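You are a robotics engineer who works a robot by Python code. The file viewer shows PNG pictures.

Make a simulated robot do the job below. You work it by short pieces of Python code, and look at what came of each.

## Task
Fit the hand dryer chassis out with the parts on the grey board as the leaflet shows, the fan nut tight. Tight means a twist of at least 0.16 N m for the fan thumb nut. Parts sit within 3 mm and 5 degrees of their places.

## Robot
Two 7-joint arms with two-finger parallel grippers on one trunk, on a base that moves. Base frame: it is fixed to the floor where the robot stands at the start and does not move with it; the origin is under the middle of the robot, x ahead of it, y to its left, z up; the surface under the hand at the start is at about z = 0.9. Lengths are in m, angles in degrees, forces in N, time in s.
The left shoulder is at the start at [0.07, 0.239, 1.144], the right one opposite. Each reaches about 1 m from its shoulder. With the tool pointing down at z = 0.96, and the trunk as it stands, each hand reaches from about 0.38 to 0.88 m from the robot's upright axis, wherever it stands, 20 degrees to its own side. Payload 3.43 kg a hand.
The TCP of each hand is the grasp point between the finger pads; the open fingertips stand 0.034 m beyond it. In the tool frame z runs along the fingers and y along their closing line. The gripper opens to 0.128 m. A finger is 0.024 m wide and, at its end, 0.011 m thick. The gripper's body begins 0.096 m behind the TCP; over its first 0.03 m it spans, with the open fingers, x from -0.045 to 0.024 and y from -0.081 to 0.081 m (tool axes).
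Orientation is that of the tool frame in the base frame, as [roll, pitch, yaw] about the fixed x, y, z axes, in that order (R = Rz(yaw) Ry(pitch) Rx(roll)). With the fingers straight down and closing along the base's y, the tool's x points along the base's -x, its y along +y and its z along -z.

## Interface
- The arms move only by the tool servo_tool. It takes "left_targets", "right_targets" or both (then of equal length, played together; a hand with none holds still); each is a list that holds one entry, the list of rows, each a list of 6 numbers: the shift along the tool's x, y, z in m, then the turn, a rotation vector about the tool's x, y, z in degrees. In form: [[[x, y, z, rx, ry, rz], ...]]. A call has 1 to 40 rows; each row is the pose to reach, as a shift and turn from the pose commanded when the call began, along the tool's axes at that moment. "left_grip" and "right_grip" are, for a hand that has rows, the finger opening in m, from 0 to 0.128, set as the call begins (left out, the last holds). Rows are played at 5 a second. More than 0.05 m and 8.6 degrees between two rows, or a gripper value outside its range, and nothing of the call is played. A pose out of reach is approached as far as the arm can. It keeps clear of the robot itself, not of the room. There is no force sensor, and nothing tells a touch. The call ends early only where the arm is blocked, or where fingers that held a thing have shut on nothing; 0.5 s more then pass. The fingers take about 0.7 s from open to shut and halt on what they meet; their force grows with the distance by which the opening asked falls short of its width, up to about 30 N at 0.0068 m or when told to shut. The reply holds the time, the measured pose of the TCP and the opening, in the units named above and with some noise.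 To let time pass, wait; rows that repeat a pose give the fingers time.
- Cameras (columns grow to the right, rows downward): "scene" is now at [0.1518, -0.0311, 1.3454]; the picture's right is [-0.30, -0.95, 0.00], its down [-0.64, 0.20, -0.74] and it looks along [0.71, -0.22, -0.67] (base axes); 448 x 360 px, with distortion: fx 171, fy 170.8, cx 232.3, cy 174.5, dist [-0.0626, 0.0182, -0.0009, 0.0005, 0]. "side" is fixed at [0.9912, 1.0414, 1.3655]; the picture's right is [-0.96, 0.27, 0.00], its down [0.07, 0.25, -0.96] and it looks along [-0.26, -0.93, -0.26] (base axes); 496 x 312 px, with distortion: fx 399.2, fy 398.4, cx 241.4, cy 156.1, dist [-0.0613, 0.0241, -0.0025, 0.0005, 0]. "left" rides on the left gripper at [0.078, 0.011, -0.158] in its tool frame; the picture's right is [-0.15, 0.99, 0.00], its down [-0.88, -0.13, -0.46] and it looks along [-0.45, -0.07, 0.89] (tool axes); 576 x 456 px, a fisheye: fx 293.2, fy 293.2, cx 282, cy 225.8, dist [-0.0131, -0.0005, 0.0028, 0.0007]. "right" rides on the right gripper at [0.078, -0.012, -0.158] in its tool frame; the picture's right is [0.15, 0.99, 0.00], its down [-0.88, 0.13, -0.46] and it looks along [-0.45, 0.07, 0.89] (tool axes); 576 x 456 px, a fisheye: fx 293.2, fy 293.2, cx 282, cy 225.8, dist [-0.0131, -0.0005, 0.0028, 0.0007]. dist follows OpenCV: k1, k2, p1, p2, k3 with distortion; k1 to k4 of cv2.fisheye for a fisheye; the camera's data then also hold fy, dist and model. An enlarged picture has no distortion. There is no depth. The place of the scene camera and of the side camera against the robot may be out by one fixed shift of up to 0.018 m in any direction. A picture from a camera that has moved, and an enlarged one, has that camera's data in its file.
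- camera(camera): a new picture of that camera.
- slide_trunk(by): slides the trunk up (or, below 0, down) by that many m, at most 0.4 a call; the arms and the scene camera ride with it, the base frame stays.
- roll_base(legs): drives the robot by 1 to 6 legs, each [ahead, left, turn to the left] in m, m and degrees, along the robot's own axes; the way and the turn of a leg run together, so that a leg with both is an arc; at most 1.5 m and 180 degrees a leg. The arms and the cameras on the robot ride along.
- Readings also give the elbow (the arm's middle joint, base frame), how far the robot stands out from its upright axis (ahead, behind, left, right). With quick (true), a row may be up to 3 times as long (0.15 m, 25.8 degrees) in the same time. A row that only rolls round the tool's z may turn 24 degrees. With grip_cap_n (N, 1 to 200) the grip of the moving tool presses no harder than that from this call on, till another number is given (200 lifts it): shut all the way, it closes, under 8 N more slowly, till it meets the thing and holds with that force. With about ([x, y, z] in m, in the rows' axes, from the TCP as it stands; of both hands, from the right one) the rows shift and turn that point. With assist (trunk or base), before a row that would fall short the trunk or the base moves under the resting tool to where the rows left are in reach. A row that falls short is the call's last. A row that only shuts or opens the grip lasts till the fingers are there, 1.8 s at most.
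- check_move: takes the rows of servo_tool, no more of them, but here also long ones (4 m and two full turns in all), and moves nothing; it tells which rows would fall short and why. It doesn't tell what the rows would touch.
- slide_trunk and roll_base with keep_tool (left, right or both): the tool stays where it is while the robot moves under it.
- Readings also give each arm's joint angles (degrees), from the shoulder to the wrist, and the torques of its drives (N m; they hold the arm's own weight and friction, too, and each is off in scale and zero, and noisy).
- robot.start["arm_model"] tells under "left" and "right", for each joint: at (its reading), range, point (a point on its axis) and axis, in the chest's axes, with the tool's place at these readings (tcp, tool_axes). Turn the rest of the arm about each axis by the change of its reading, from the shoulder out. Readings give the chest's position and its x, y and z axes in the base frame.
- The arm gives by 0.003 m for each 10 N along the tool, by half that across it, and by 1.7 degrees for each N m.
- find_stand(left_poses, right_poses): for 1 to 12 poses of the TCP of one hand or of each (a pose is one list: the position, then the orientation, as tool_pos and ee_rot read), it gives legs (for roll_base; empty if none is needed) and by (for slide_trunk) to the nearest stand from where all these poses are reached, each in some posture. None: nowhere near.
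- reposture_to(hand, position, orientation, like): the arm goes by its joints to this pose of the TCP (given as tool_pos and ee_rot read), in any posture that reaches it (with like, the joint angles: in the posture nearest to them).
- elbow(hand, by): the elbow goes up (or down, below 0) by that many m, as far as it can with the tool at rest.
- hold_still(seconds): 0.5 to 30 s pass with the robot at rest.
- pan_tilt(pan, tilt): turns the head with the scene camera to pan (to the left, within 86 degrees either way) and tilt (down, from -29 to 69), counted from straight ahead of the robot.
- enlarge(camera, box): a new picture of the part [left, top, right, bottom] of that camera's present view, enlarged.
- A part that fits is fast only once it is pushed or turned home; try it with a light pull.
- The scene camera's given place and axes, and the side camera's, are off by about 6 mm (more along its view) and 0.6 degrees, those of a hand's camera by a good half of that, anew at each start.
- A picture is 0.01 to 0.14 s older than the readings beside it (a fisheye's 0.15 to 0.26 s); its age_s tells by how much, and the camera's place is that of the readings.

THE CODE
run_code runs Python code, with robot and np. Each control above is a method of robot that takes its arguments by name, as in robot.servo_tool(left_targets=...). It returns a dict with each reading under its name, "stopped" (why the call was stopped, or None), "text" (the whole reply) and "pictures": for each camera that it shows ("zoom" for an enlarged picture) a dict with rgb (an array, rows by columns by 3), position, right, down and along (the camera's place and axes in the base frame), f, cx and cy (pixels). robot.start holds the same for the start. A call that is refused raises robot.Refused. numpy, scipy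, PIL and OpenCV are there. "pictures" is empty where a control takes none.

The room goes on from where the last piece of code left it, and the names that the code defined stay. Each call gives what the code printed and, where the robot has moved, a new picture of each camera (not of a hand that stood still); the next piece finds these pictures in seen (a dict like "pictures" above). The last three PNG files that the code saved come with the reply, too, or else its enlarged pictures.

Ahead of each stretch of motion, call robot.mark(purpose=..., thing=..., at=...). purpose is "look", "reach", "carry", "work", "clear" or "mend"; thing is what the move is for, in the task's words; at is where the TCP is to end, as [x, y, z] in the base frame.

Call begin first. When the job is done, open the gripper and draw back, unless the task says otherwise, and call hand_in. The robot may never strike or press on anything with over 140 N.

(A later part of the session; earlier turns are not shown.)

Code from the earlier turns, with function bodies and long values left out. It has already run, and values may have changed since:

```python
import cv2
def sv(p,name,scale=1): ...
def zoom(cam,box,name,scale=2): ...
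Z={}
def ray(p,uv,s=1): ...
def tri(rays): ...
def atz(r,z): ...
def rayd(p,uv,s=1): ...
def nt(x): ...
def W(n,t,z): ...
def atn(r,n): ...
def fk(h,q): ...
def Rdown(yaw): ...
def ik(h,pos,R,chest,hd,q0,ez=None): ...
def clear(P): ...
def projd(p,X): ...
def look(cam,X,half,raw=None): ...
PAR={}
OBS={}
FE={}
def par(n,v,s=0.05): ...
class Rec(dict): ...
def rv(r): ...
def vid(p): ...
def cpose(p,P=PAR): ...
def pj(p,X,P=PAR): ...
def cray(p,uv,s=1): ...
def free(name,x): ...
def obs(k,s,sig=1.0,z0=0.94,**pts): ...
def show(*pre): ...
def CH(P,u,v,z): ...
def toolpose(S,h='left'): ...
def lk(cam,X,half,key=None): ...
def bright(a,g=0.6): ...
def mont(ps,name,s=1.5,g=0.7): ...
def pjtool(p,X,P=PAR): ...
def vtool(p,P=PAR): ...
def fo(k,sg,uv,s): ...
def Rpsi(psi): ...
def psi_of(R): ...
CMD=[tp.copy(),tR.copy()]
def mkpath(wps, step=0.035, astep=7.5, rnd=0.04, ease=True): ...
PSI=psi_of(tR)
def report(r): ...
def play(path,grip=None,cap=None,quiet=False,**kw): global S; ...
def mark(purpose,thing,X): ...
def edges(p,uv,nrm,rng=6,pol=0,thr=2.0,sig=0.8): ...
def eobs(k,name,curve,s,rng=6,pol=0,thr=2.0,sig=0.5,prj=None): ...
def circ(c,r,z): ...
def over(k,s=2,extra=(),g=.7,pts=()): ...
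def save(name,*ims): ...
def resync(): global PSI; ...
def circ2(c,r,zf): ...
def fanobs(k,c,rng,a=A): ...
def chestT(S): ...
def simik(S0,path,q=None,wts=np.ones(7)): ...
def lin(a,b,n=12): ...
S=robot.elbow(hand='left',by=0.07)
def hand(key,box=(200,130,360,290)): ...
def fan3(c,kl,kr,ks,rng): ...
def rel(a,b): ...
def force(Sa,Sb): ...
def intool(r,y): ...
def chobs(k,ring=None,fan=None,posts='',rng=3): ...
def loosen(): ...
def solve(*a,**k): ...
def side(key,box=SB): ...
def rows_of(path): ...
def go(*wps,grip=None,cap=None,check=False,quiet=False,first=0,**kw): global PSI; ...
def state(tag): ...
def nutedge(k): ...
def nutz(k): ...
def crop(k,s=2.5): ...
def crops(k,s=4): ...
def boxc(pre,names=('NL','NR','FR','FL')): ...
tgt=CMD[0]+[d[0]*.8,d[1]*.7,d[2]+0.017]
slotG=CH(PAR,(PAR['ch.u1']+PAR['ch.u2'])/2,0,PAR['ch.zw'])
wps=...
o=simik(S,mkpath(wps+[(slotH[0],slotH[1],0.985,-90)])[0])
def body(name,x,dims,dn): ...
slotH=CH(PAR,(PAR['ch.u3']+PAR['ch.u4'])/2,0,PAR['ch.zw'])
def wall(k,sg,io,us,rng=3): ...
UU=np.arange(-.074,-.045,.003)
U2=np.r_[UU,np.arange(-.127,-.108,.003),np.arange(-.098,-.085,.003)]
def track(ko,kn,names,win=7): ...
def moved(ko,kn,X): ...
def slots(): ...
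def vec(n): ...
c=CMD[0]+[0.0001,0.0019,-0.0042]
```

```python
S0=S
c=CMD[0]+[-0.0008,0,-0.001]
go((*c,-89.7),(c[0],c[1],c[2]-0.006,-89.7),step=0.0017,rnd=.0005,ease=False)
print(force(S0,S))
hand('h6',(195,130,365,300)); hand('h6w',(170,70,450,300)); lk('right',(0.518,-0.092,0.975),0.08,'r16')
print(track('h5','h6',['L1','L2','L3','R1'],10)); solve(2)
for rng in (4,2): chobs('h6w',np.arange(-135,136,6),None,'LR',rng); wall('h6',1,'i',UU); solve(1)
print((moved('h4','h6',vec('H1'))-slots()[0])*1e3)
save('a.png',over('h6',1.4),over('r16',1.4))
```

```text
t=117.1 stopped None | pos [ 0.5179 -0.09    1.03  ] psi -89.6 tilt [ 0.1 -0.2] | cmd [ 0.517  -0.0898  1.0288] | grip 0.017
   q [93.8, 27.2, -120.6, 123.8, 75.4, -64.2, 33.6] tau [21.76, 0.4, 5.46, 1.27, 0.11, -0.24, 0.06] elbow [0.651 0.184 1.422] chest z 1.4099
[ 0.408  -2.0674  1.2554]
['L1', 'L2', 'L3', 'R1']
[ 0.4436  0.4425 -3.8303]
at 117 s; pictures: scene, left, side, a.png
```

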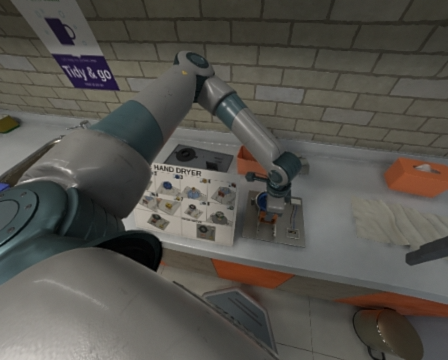

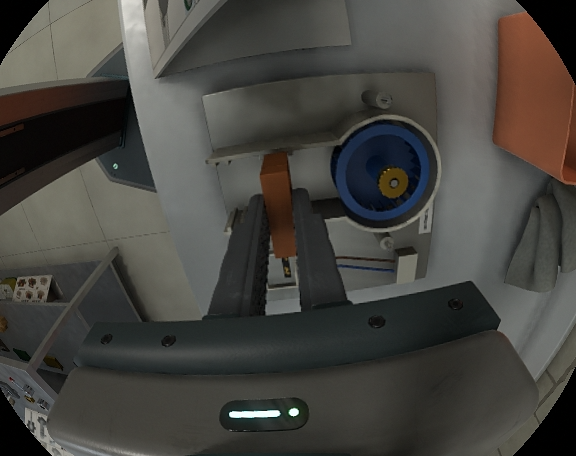

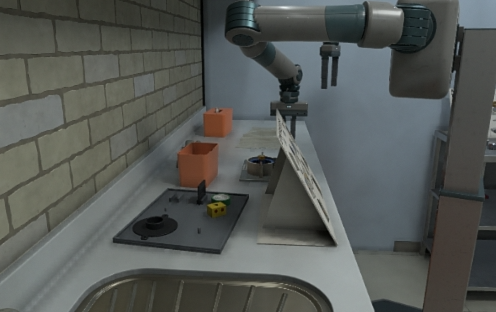

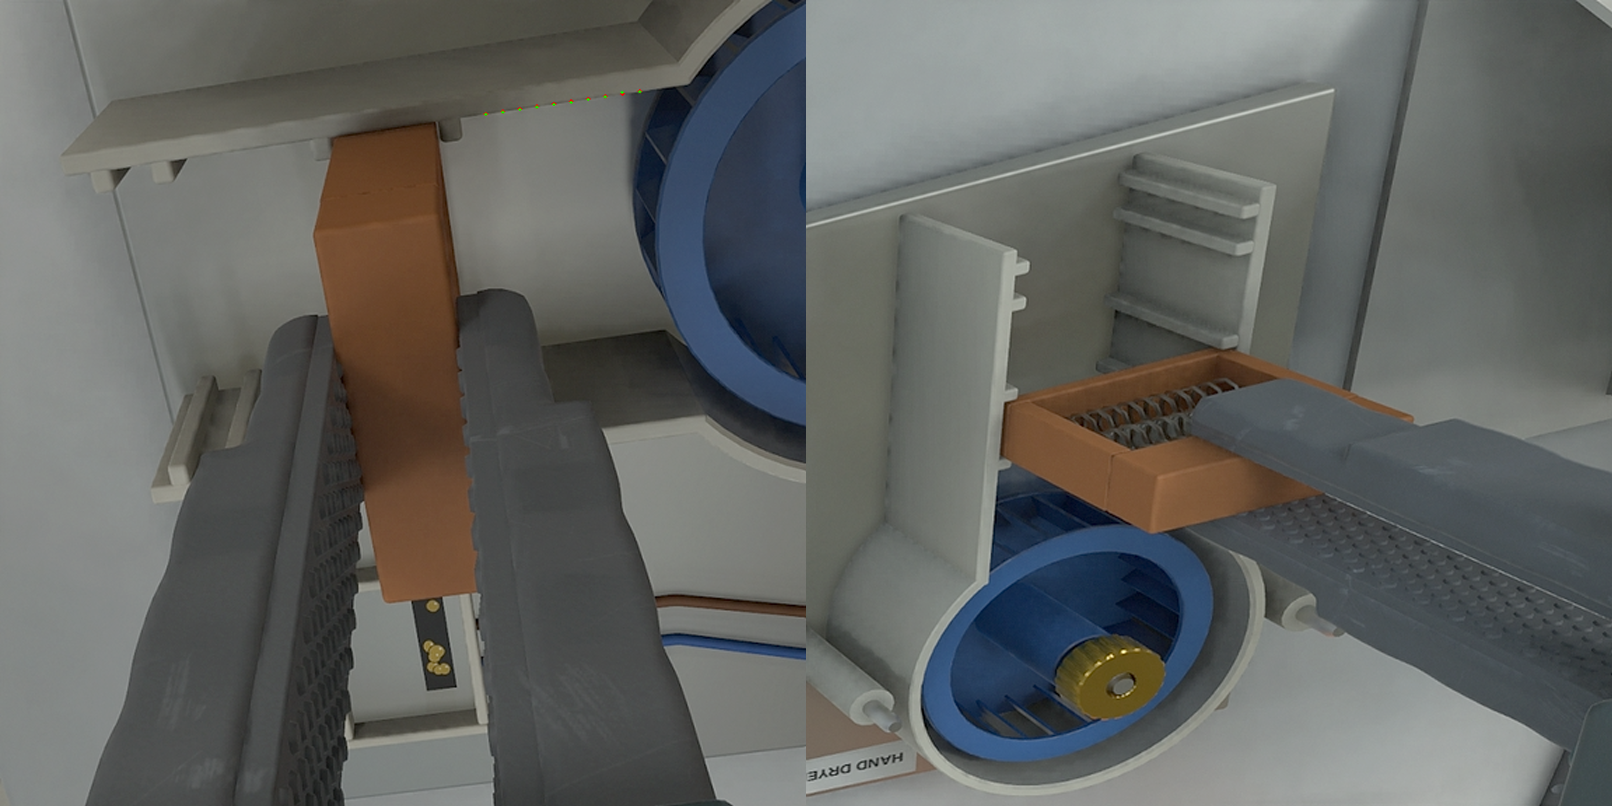

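```python
S0=S
go((c[0]-0.0002,c[1]-0.0005,0.9845,-89.7),step=0.007)
print(force(S0,S))
hand('h7',(195,130,365,300)); hand('h7w',(170,70,470,310)); lk('right',(0.518,-0.092,0.96),0.08,'r17')
for rng in (6,3,2): chobs('h7w',np.arange(-135,136,6),None,'LR',rng); wall('h7',1,'i',UU,rng*2); solve(1)
print((moved('h4','h7',vec('H1'))-slots()[0])*1e3)
save('a.png',over('h7',1.4),over('r17',1.4))
```

```text
t=119.1 stopped None | pos [ 0.5178 -0.0891  0.9884] psi -89.7 tilt [ 0.2 -0.1] | cmd [ 0.5168 -0.0903  0.9845] | grip 0.017
   q [89.3, 26.3, -122.1, 120.8, 70.9, -63.0, 33.8] tau [17.81, 0.32, 3.39, 1.21, 0.57, 0.1, 0.0] elbow [0.648 0.177 1.392] chest z 1.411
[2.3385 0.0726 7.813 ]
[  0.1957   0.4783 -44.8734]
at 119 s; pictures: scene, left, side, a.png
```

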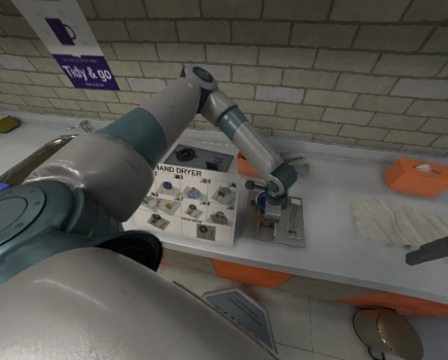

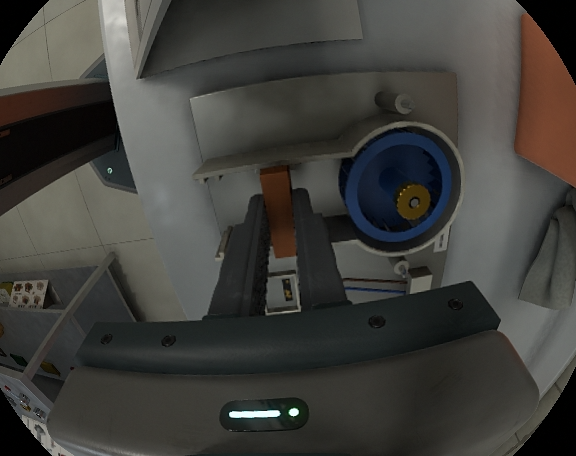

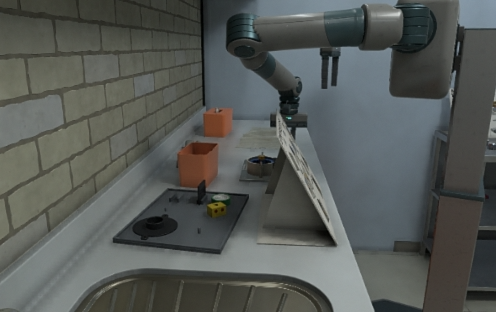

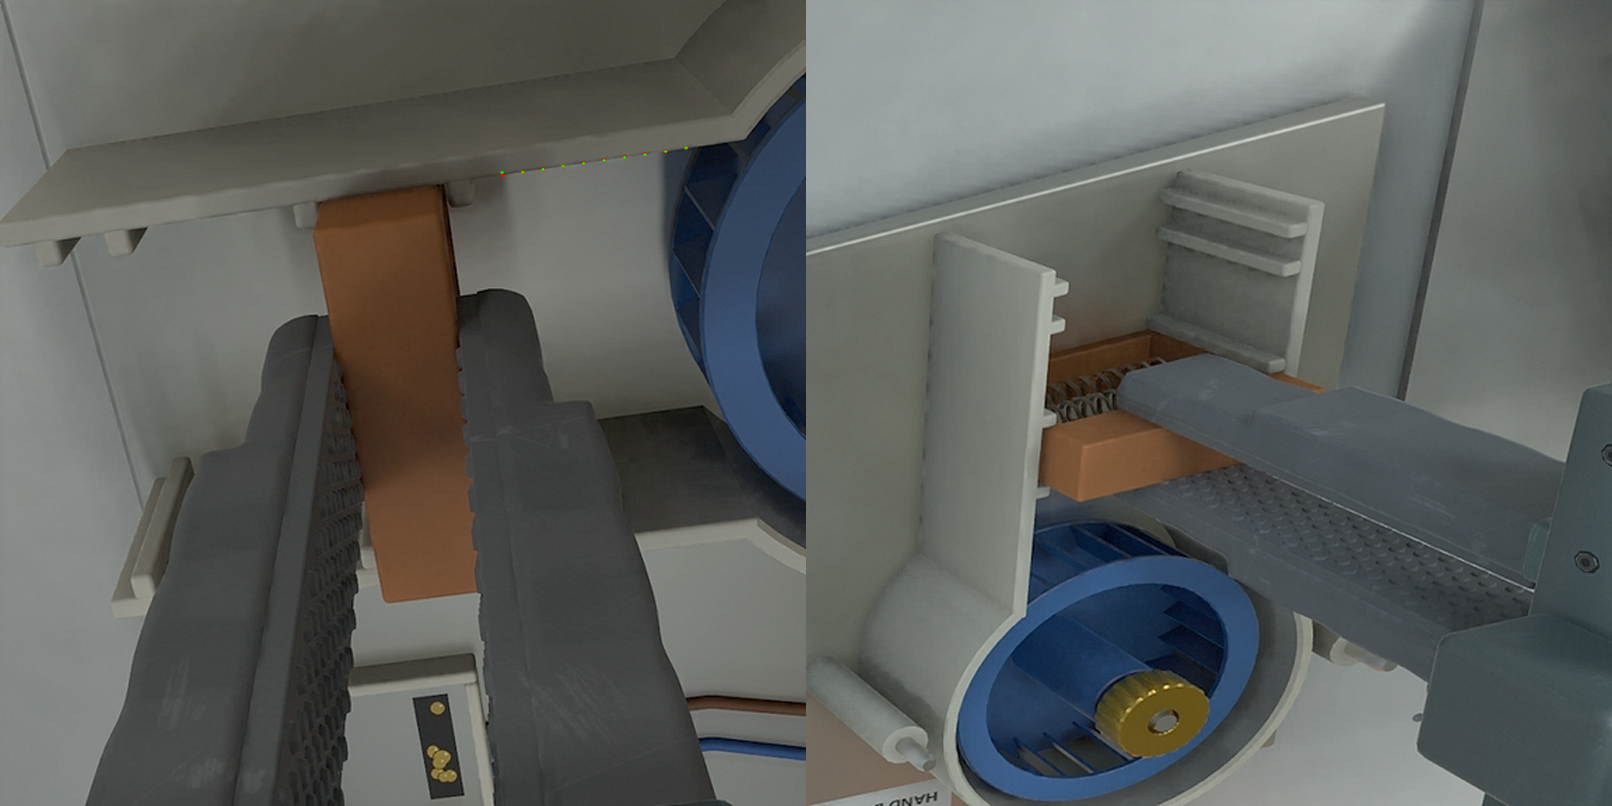

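```python
mark('work','heater',(0.5177,-0.091,0.988))
cx,cy=CMD[0][:2]
go((cx,cy,0.981,PSI),step=0.002); print(force(S0,S))
hand('h8',(195,130,365,300)); hand('h8w',(170,70,470,310))
go((cx,cy,0.9905,PSI),step=0.004,ease=False); print(force(S0,S))
hand('h9',(195,130,365,300)); hand('h9w',(170,70,470,310))
for k in ('h8','h9'):
    for rng in (6,3,2): chobs(k+'w',np.arange(-135,136,6),None,'LR',rng); wall(k,1,'i',UU,rng*2); solve(1)
    print((moved('h4',k,vec('H1'))-slots()[0])*1e3)
save('a.png',over('h7',1),over('h8',1),over('h9',1))
```

```text
t=119.8 stopped None | pos [ 0.5179 -0.0891  0.9883] psi -89.7 tilt [ 0.  -0.1] | cmd [ 0.5168 -0.0903  0.981 ] | grip 0.017
   q [89.2, 26.3, -122.0, 120.6, 71.1, -62.9, 33.6] tau [16.26, 0.94, 2.09, -0.44, 0.0, 0.16, 0.0] elbow [0.649 0.176 1.391] chest z 1.41
[ 0.1574  1.7663 14.8452]
t=120.9 stopped None | pos [ 0.519  -0.0896  0.991 ] psi -89.7 tilt [ 0.  -0.2] | cmd [ 0.5168 -0.0903  0.9905] | grip 0.017
   q [90.1, 26.2, -122.6, 121.1, 71.4, -62.3, 34.0] tau [22.74, 1.01, 5.8, 1.69, 0.22, -0.21, 0.04] elbow [0.648 0.174 1.391] chest z 1.4095
[ 0.4277 -0.3    -2.3187]
[  0.1854   0.4251 -44.9404]
[  0.5625   0.276  -43.5321]
at 121 s; pictures: scene, side, a.png
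```

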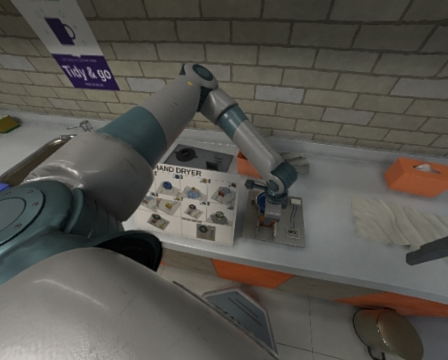

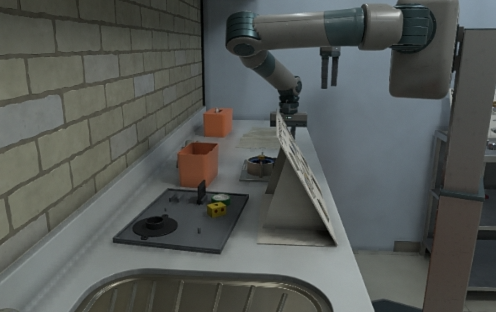

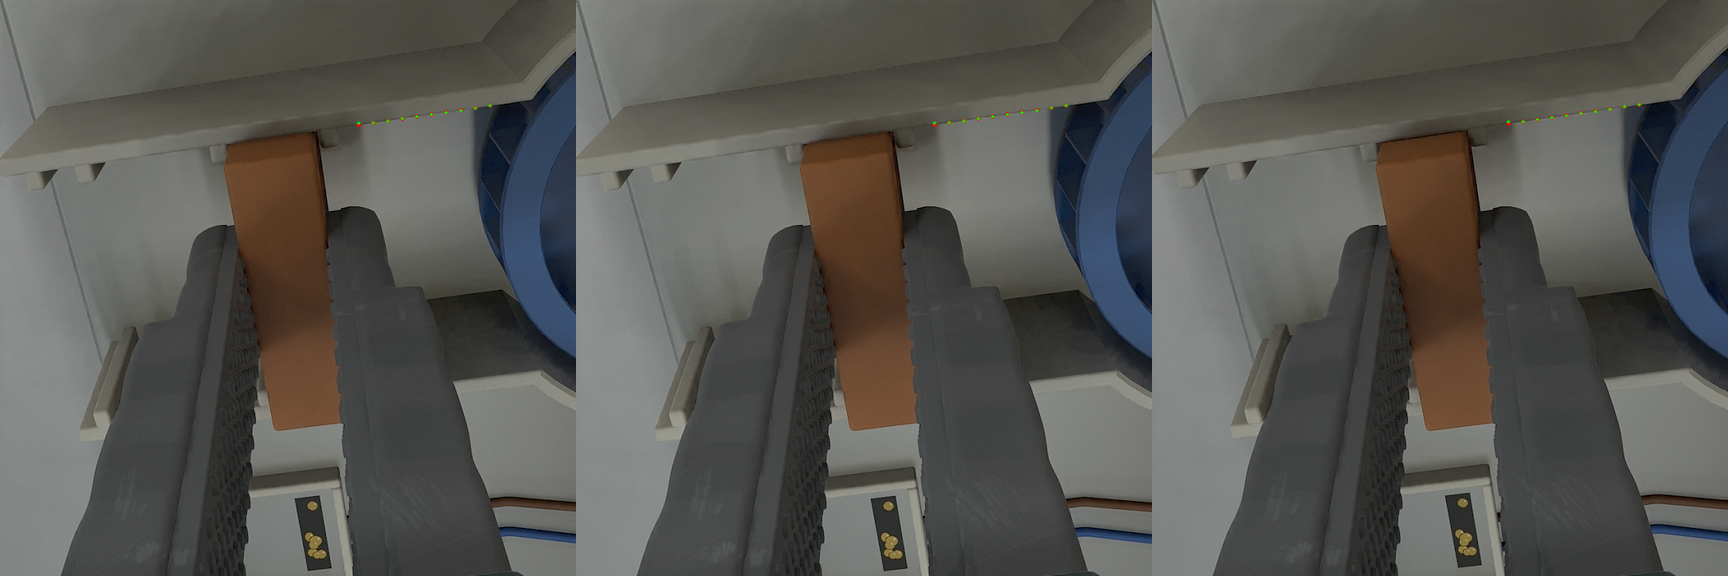

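```python
go((cx,cy-0.0003,0.979,PSI),step=0.004); print(force(S0,S)); hand('h10',(195,130,365,300))
mark('clear','heater',(0.5177,-0.091,1.04))
go((cx,cy-0.0003,0.987,PSI),step=0.008,quiet=True)
go((cx,cy-0.0003,1.01,PSI),grip=0.03,first=1,quiet=True)
gc,gy,gl,gw=boxc('g')
mark('reach','grille',(gc[0],gc[1],0.985))
go((cx,cy,1.06,-90),(0.68,-0.075,1.09,-92),(gc[0]-.01,gc[1]-.03,1.09,-90+gy),(gc[0]-.0005,gc[1]-.0012,1.05,-90+gy),(gc[0]-.0005,gc[1]-.0012,1.012,-90+gy),grip=0.024,rnd=.035)
p=hand('g10',(195,130,365,300)); print(vtool(p)[0]); save('a.png',over('g10',2,g=.5,pts=[FE['g'+n](PAR) for n in ('NL','NR','FR','FL')]))
lk('right',(0.518,-0.092,0.95),0.08,'r18'); lk('side',(gc[0],gc[1],0.94),0.04,'s20'); save('b.png',over('r18',1.3),over('s20',2,g=.5))
```

```text
t=122.1 stopped None | pos [ 0.5183 -0.091   0.9879] psi -89.7 tilt [ 0.1 -0.1] | cmd [ 0.5168 -0.0906  0.979 ] | grip 0.017
   q [89.7, 26.1, -122.6, 120.5, 71.3, -62.4, 33.7] tau [13.62, -0.58, 0.42, -0.86, -0.2, 0.28, -0.1] elbow [0.65  0.175 1.39 ] chest z 1.4104
[-0.1597  2.7816 22.1419]
t=128.1 stopped None | pos [0.7795 0.2085 1.0132] psi -96.8 tilt [-0.12 -0.19] | cmd [0.7772 0.2056 1.012 ] | grip 0.0238
   q [95.7, 62.0, -124.0, 93.1, 91.3, -60.6, -42.7] tau [18.87, -1.07, 7.46, -1.24, -0.14, 0.16, 0.08] elbow [0.576 0.427 1.418] chest z 1.4105
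[0.7791 0.2088 1.0141]
at 128 s; pictures: scene, left, side, a.png, b.png
```

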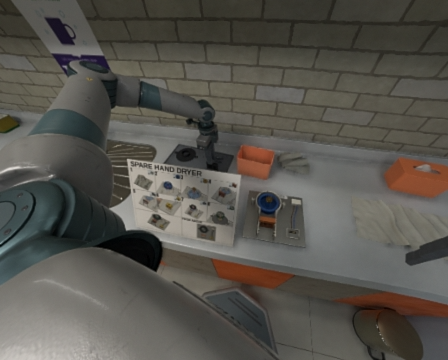

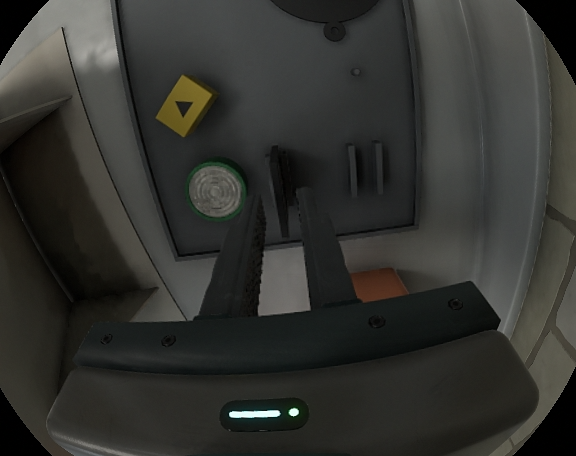

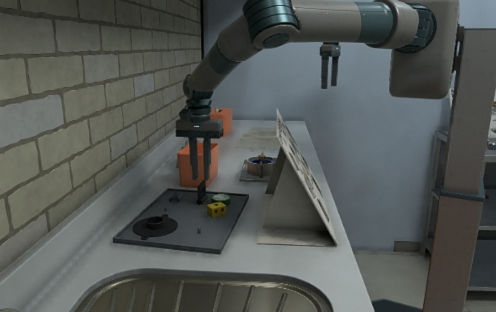

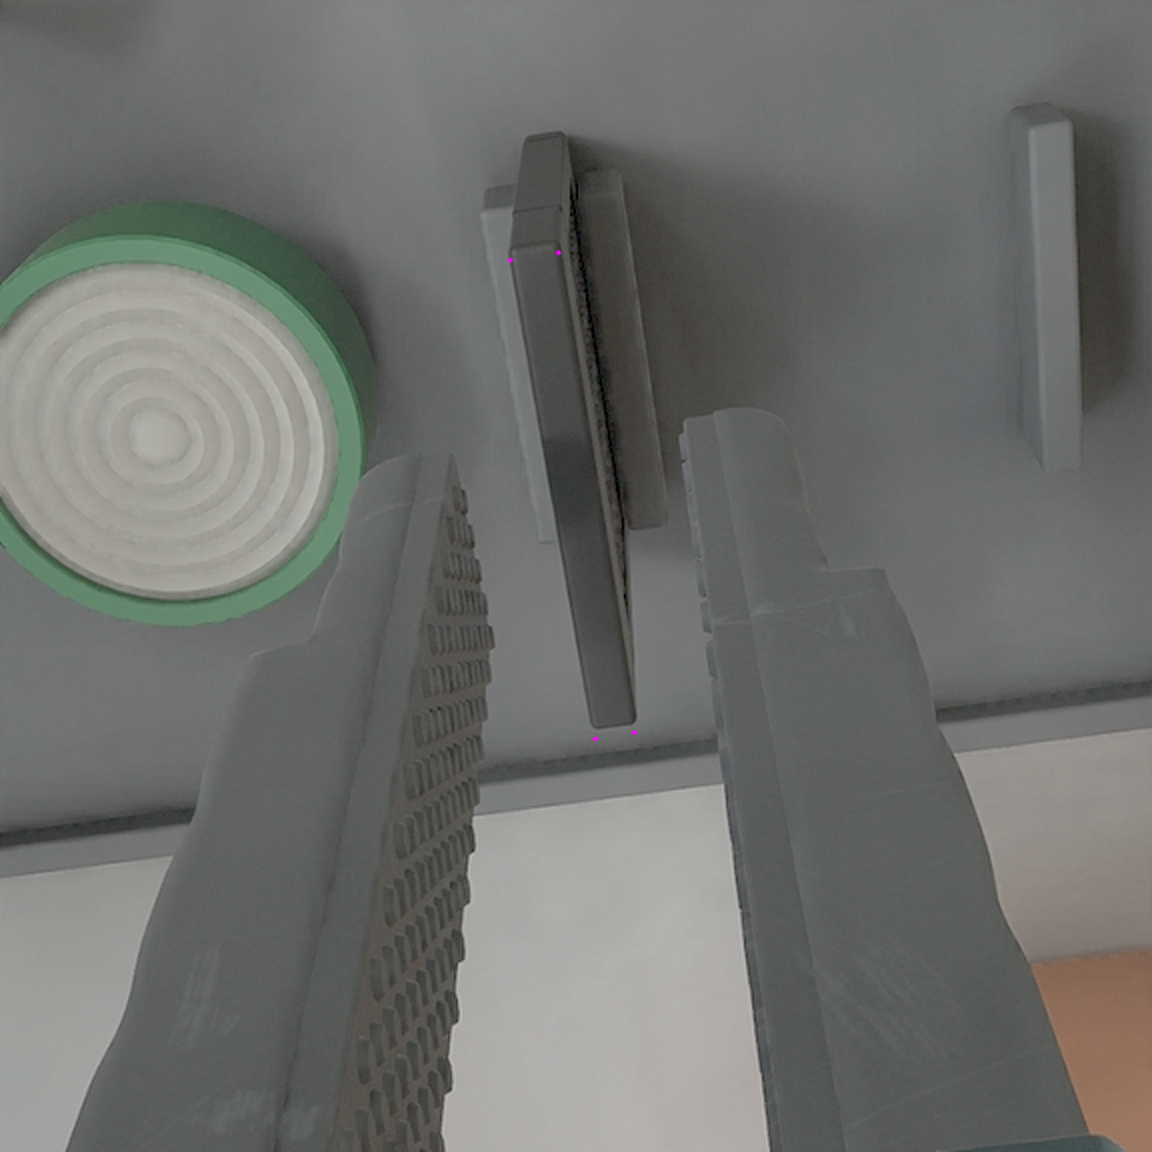

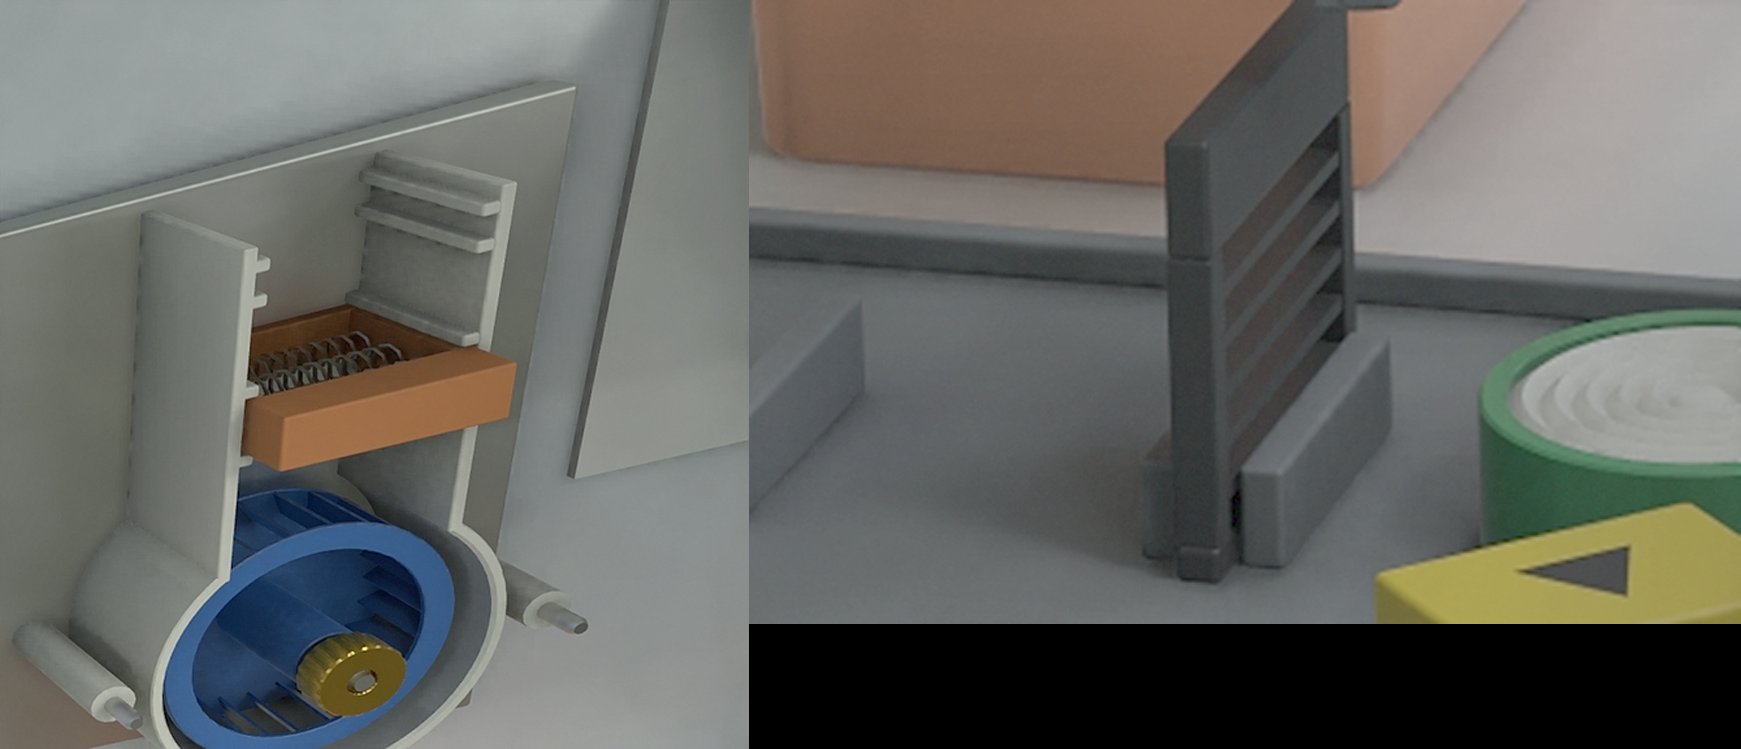

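```python
obs('g10',2,gNL=(509,251),gFL=(558,243),gNR=(591,729),gFR=(636,724),filt=(159,436))
solve(2); gc,gy,gl,gw=boxc('g'); tp,tR=vtool(Z['g10']); print(gc,gy,tp,psi_of(tR),tR.T@(gc-tp))
d=gc-tp; tgt=CMD[0]+[d[0]*.8,d[1]*.7,d[2]+0.017]; print(tgt)
go((*tgt,PSI),step=0.01,quiet=True)
go((*tgt,PSI),grip=0.0)
hand('g11',(195,130,365,300))
mark('carry','grille',(0.472,-0.0913,0.989))
go((tgt[0],tgt[1],1.02,PSI),step=0.015)
hand('g12',(195,130,365,300)); mont([Z['g11'],Z['g12']],'a.png',1.5,.5)
```

```text
[0.7778 0.2068 0.968 ] -6.769969392942033 [0.779  0.2081 1.0149] -96.73477619328813 [-0.0012 -0.0012  0.0469]
[0.7762 0.2047 0.9821]
t=130.7 stopped None | pos [0.7774 0.2056 0.9797] psi -96.8 tilt [-0.11 -0.09] | cmd [0.7762 0.2047 0.9821] | grip 0.0051
   q [91.7, 60.6, -123.8, 91.4, 90.0, -57.4, -42.1] tau [19.42, 0.17, 6.74, -0.14, 0.03, 0.03, 0.02] elbow [0.578 0.419 1.397] chest z 1.4105
t=132.1 stopped None | pos [0.777  0.2064 1.0211] psi -96.8 tilt [-0.12 -0.19] | cmd [0.7762 0.2047 1.02  ] | grip 0.0051
   q [95.2, 62.5, -122.2, 94.0, 90.7, -62.1, -42.0] tau [19.9, -1.63, 7.77, -1.03, 0.03, -0.03, 0.0] elbow [0.576 0.431 1.415] chest z 1.4104
at 132 s; pictures: scene, left, side, a.png
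```

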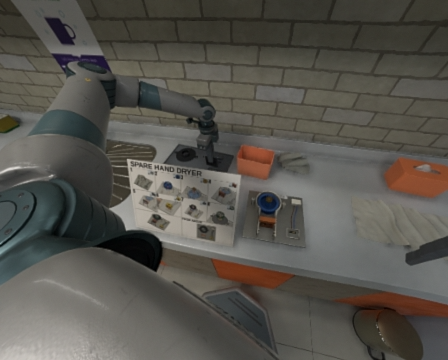

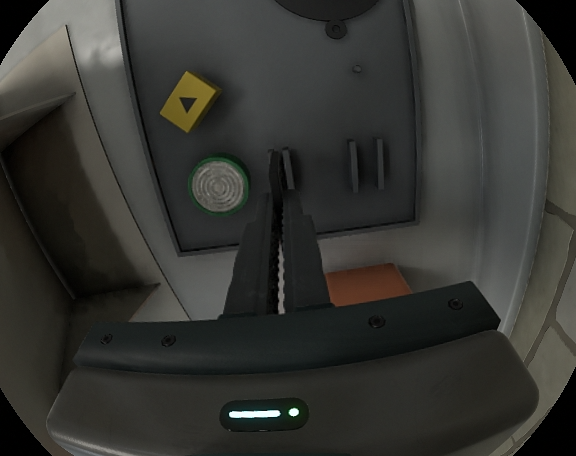

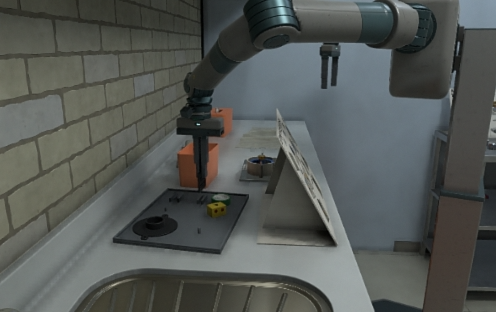

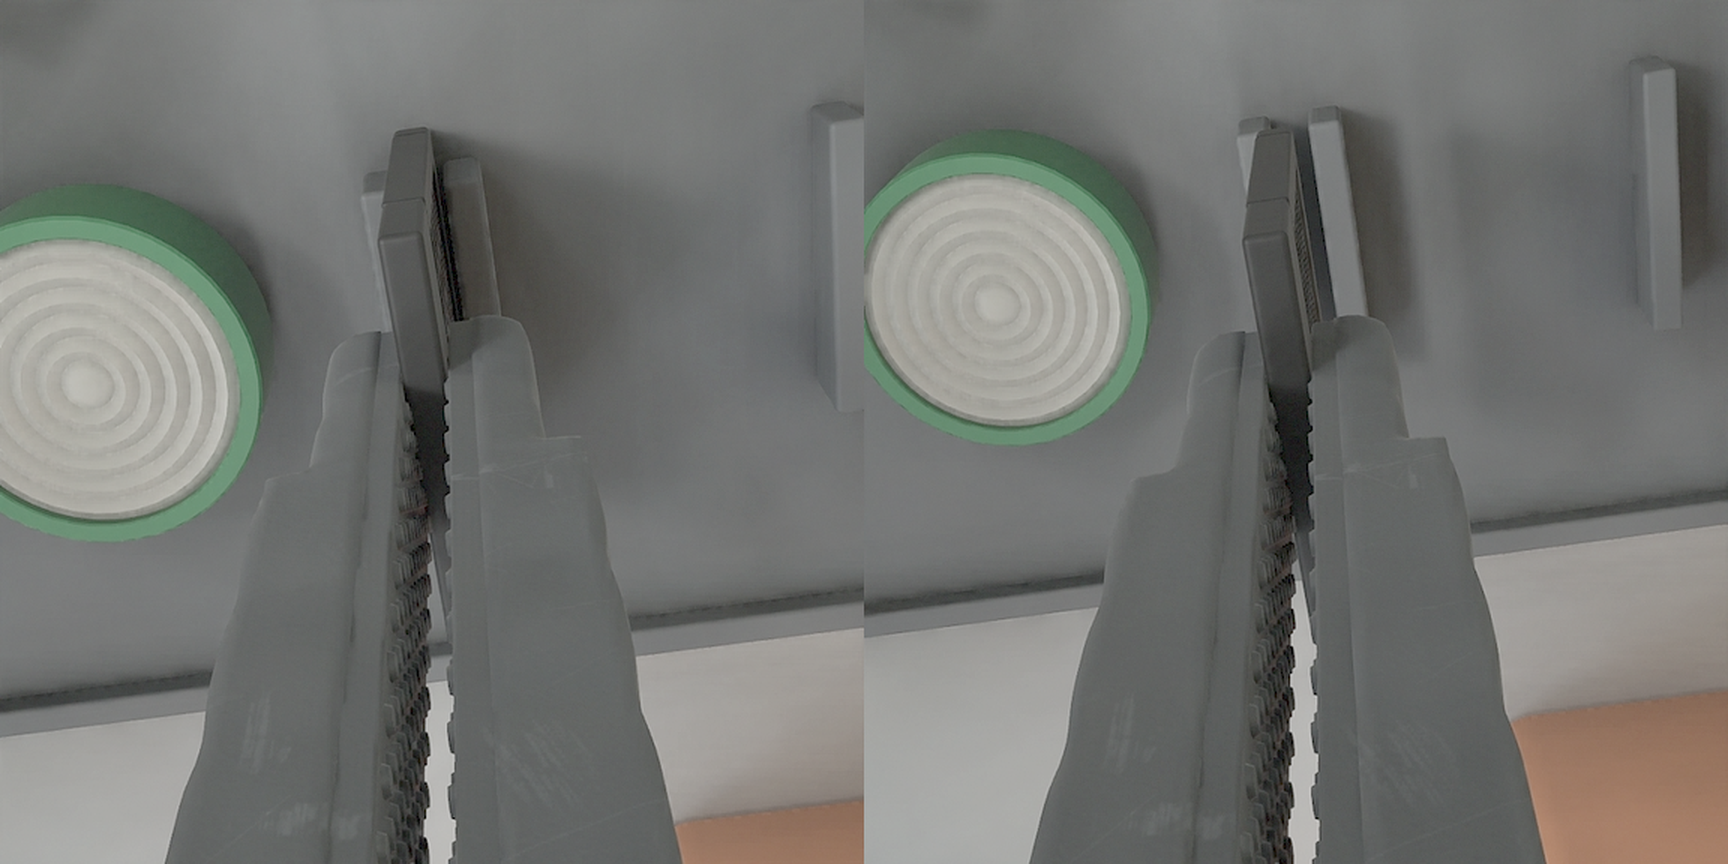

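```python
slotH,slotG=slots()
wps=[(tgt[0],tgt[1],1.045,PSI),(0.695,0.13,1.078,-94),(0.68,-0.075,1.078,-91),(slotG[0],slotG[1]+.0005,1.078,-90),(slotG[0],slotG[1]+.0005,1.035,-89.8)]
o=simik(S,mkpath(wps+[(slotG[0],slotG[1],0.98,-90)])[0]); print([round(float(x[2]),3) for x in o],o[-1])
if min(x[2] for x in o)>0.09:
    go(*wps,step=0.03,rnd=.035)
    p=hand('g13',(195,130,365,300)); print(vtool(p)[0]); hand('g13w',(220,50,500,300)); lk('right',(0.49,-0.092,0.985),0.08,'r19'); lk('right',(0.61,-0.092,0.96),0.08,'r19a');lk('scene',(0.5,-0.092,0.97),0.11,'hs3')
    save('a.png',over('g13',1.5,g=.55),over('g13w',1.5)); save('b.png',over('r19',2,g=.6)); save('c.png',over('hs3',2.6,g=.6))
```

```text
[0.212, 0.215, 0.212, 0.205, 0.199, 0.197, 0.195, 0.196, 0.201, 0.203, 0.194, 0.184, 0.179, 0.178, 0.182, 0.174, 0.145, 0.116, 0.106] (array([  86.3284,   23.0144, -121.5996,  124.3039,   67.014 ,  -65.4548,   41.4209]), array([0.6483, 0.1542, 1.3673]), np.float64(0.10623225026128479))
t=137.4 stopped None | pos [ 0.4716 -0.0903  1.0332] psi -89.7 tilt [-0.1 -0.5] | cmd [ 0.4717 -0.0908  1.035 ] | grip 0.0051
   q [91.2, 25.0, -117.8, 129.4, 72.2, -68.2, 41.9] tau [21.57, 0.97, 6.33, 1.7, -0.11, 0.18, -0.06] elbow [0.651 0.165 1.401] chest z 1.4091
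[ 0.4711 -0.0919  1.0359]
at 137 s; pictures: scene, left, side, a.png, b.png, c.png
```

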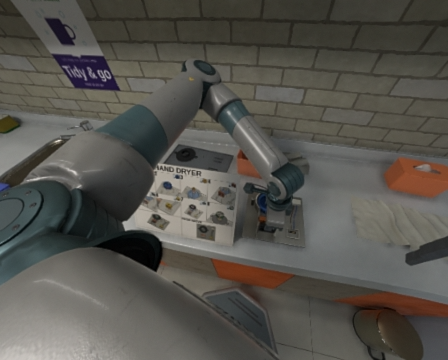

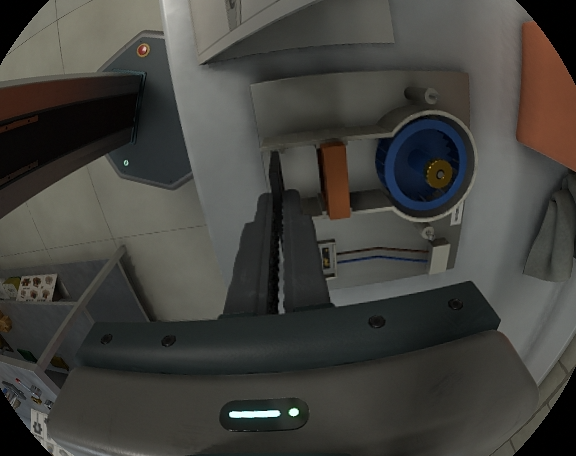

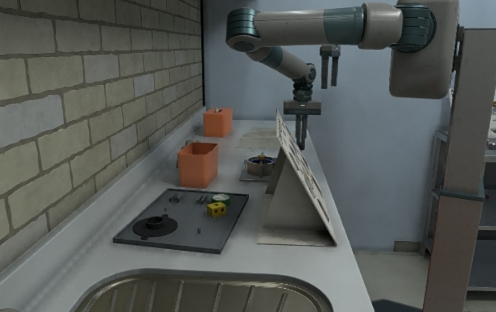

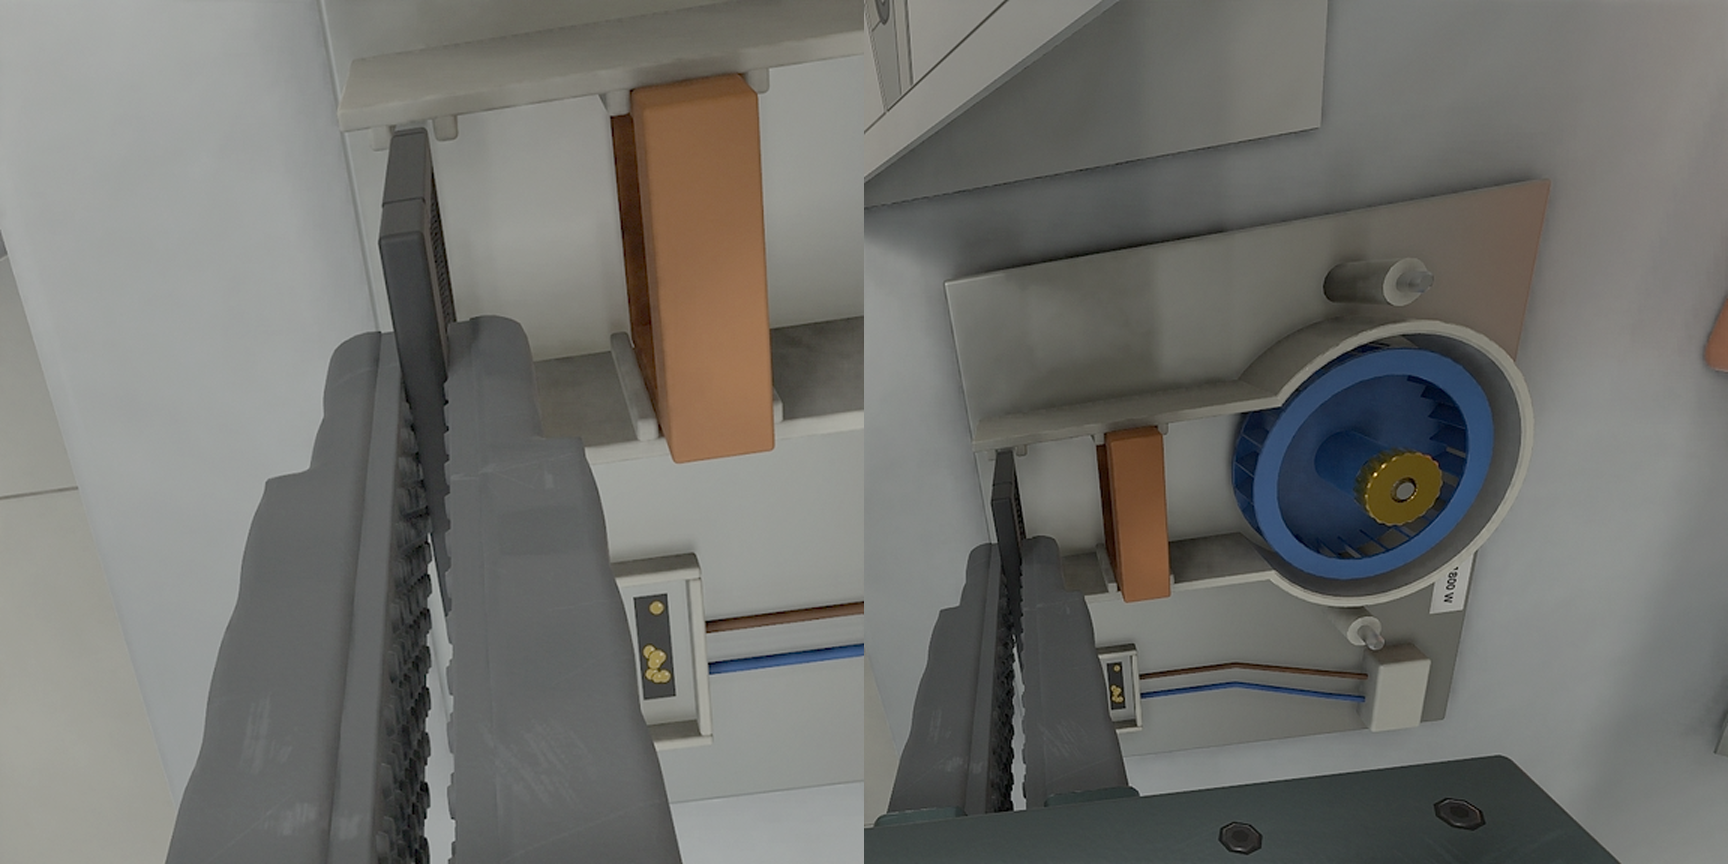

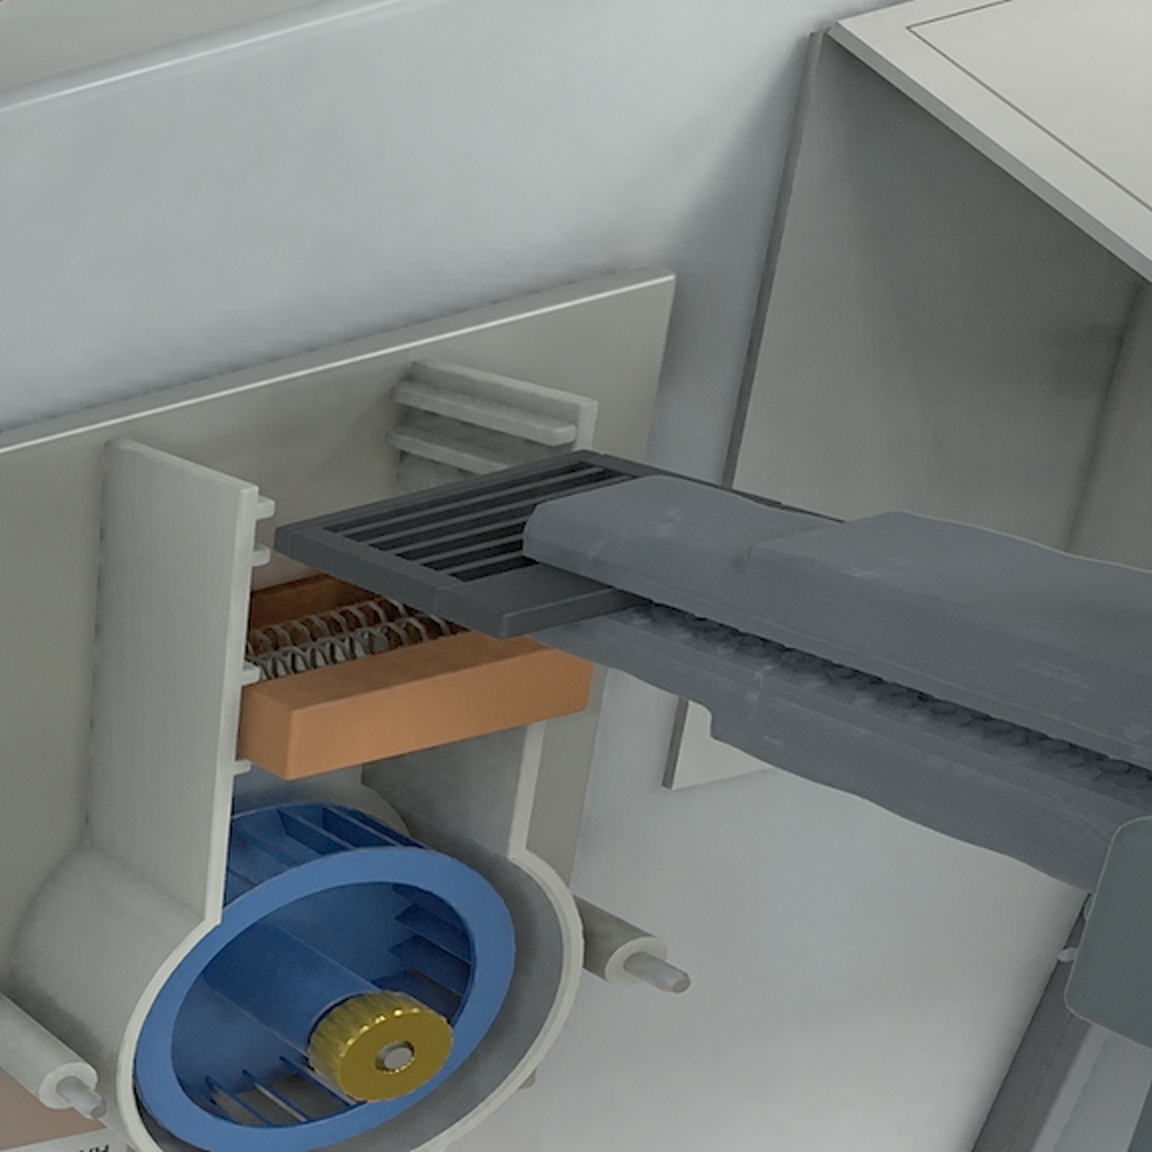

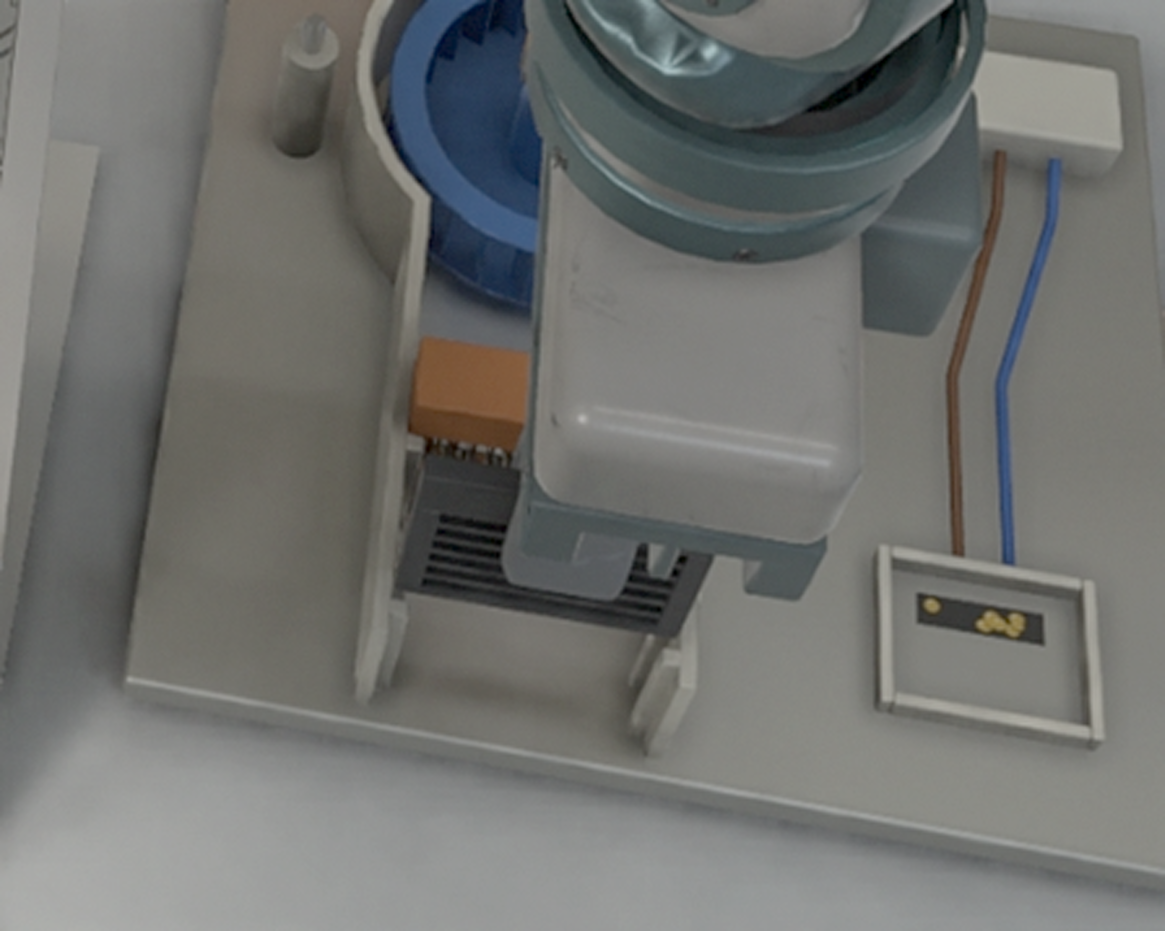

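```python
body('G1',(0.4715,-0.091,0.962),(0.0058,0.0625,0.0592),'Gd')
obs('g13',1.5,L1=(380,139),L2=(446,128),L3=(619,103),L4=(759,81),R3=(648,430),pNL=(634,597),pFL=(666,593),pNR=(644,700),pFR=(675,696),G1_NLt=(379,238),G1_FLt=(423,231),G1_NLb=(394,130),G1_FLb=(428,126))
obs('g13w',1.5,postL=(1406-864,282),postR=(1364-864,631),shaft=(1406-864,490))
obs('r19',2,L1=(564,434),R1=(264,509),R2=(261,557),R3=(250,673),postR=(68,1084),pinR=(99,1111),shaft=(398,1057),postL=(637,961),pinL=(681,984),G1_NRt=(503,614),G1_FRt=(499,640),G1_NRb=(276,528),G1_FRb=(274,551),G1_NLb=(585,449))
obs('hs3',2.6,R1=(671,657),postL=(310,46),pNL=(917,624),pFL=(918,592),pNR=(1045,647),pFR=(1043,614),G1_NLb=(393,592),G1_NRb=(677,638),G1_FLt=(428,454))
solve(2)
chobs('g13w',np.arange(-135,136,6),None,'LR'); chobs('r19a',np.arange(-135,135,6)); wall('g13',1,'i',np.arange(-.127,-.108,.002)); solve(2)
for k in list(OBS)[-9:]: print(k[:2],np.abs(OBS[k](PAR)).max().round(1))
show('G1','Gd'); print((vec('G1')-slots()[1])*1e3, vtool(Z['g13'])[0])
```

```text
('g13', 'L1') 1.2
('g13w', 'postL') 1.1
('r19', 'L1') 1.1
('hs3', 'R1') 0.7
('g13w', 'ring') 0.3
('g13w', 'postL') 1.5
('g13w', 'postR') 0.3
('r19a', 'ring') 0.6
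('g13', 'w1i') 0.5
G1.n=471.79(0.32)  G1.t=-90.57(0.35)  G1.z=961.43(0.82)  G1.yaw=0.51(0.30)  G1.r0=-0.08(0.16)  G1.r1=-0.15(0.19)
Gd.a=5.62(0.18)  Gd.b=62.36(0.35)  Gd.c=59.17(0.37)
[0.1246 0.7974 3.7133] [ 0.4713 -0.0912  1.0344]
at 137 s; pictures: none, as the robot has not moved
```

```python
S0=S
c=CMD[0]+[-0.0002,-0.0008,-0.001]
go((*c,-90),(c[0],c[1],c[2]-0.007,-90),step=0.0017,rnd=.0005,ease=False)
print(force(S0,S))
def gpose(k,rngs=(5,2)):
    hand(k,(195,130,365,300)); hand(k+'w',(220,50,530,310))
    for rng in rngs: chobs(k+'w',np.arange(-135,136,6),None,'LR',rng); wall(k,1,'i',np.arange(-.127,-.108,.002),rng*2); solve(1)
    e=(moved('g13',k,vec('G1'))-slots()[1])*1e3; print(k,e); return e
e=gpose('g14'); lk('right',(0.49,-0.092,0.975),0.08,'r20')
save('a.png',over('g14',1.4,g=.55),over('r20',1.4))
```

```text
t=138.7 stopped None | pos [ 0.4707 -0.0913  1.0259] psi -89.7 tilt [-0.1 -0.5] | cmd [ 0.4715 -0.0916  1.027 ] | grip 0.0051
   q [91.3, 24.6, -119.1, 128.9, 71.6, -67.1, 42.2] tau [22.7, 1.19, 6.3, 1.5, -0.14, -0.03, 0.01] elbow [0.651 0.161 1.404] chest z 1.4105
[-0.7694 -0.5895 -1.4754]
g14 [ 0.576   0.6647 -2.5191]
at 139 s; pictures: scene, left, side, a.png
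```

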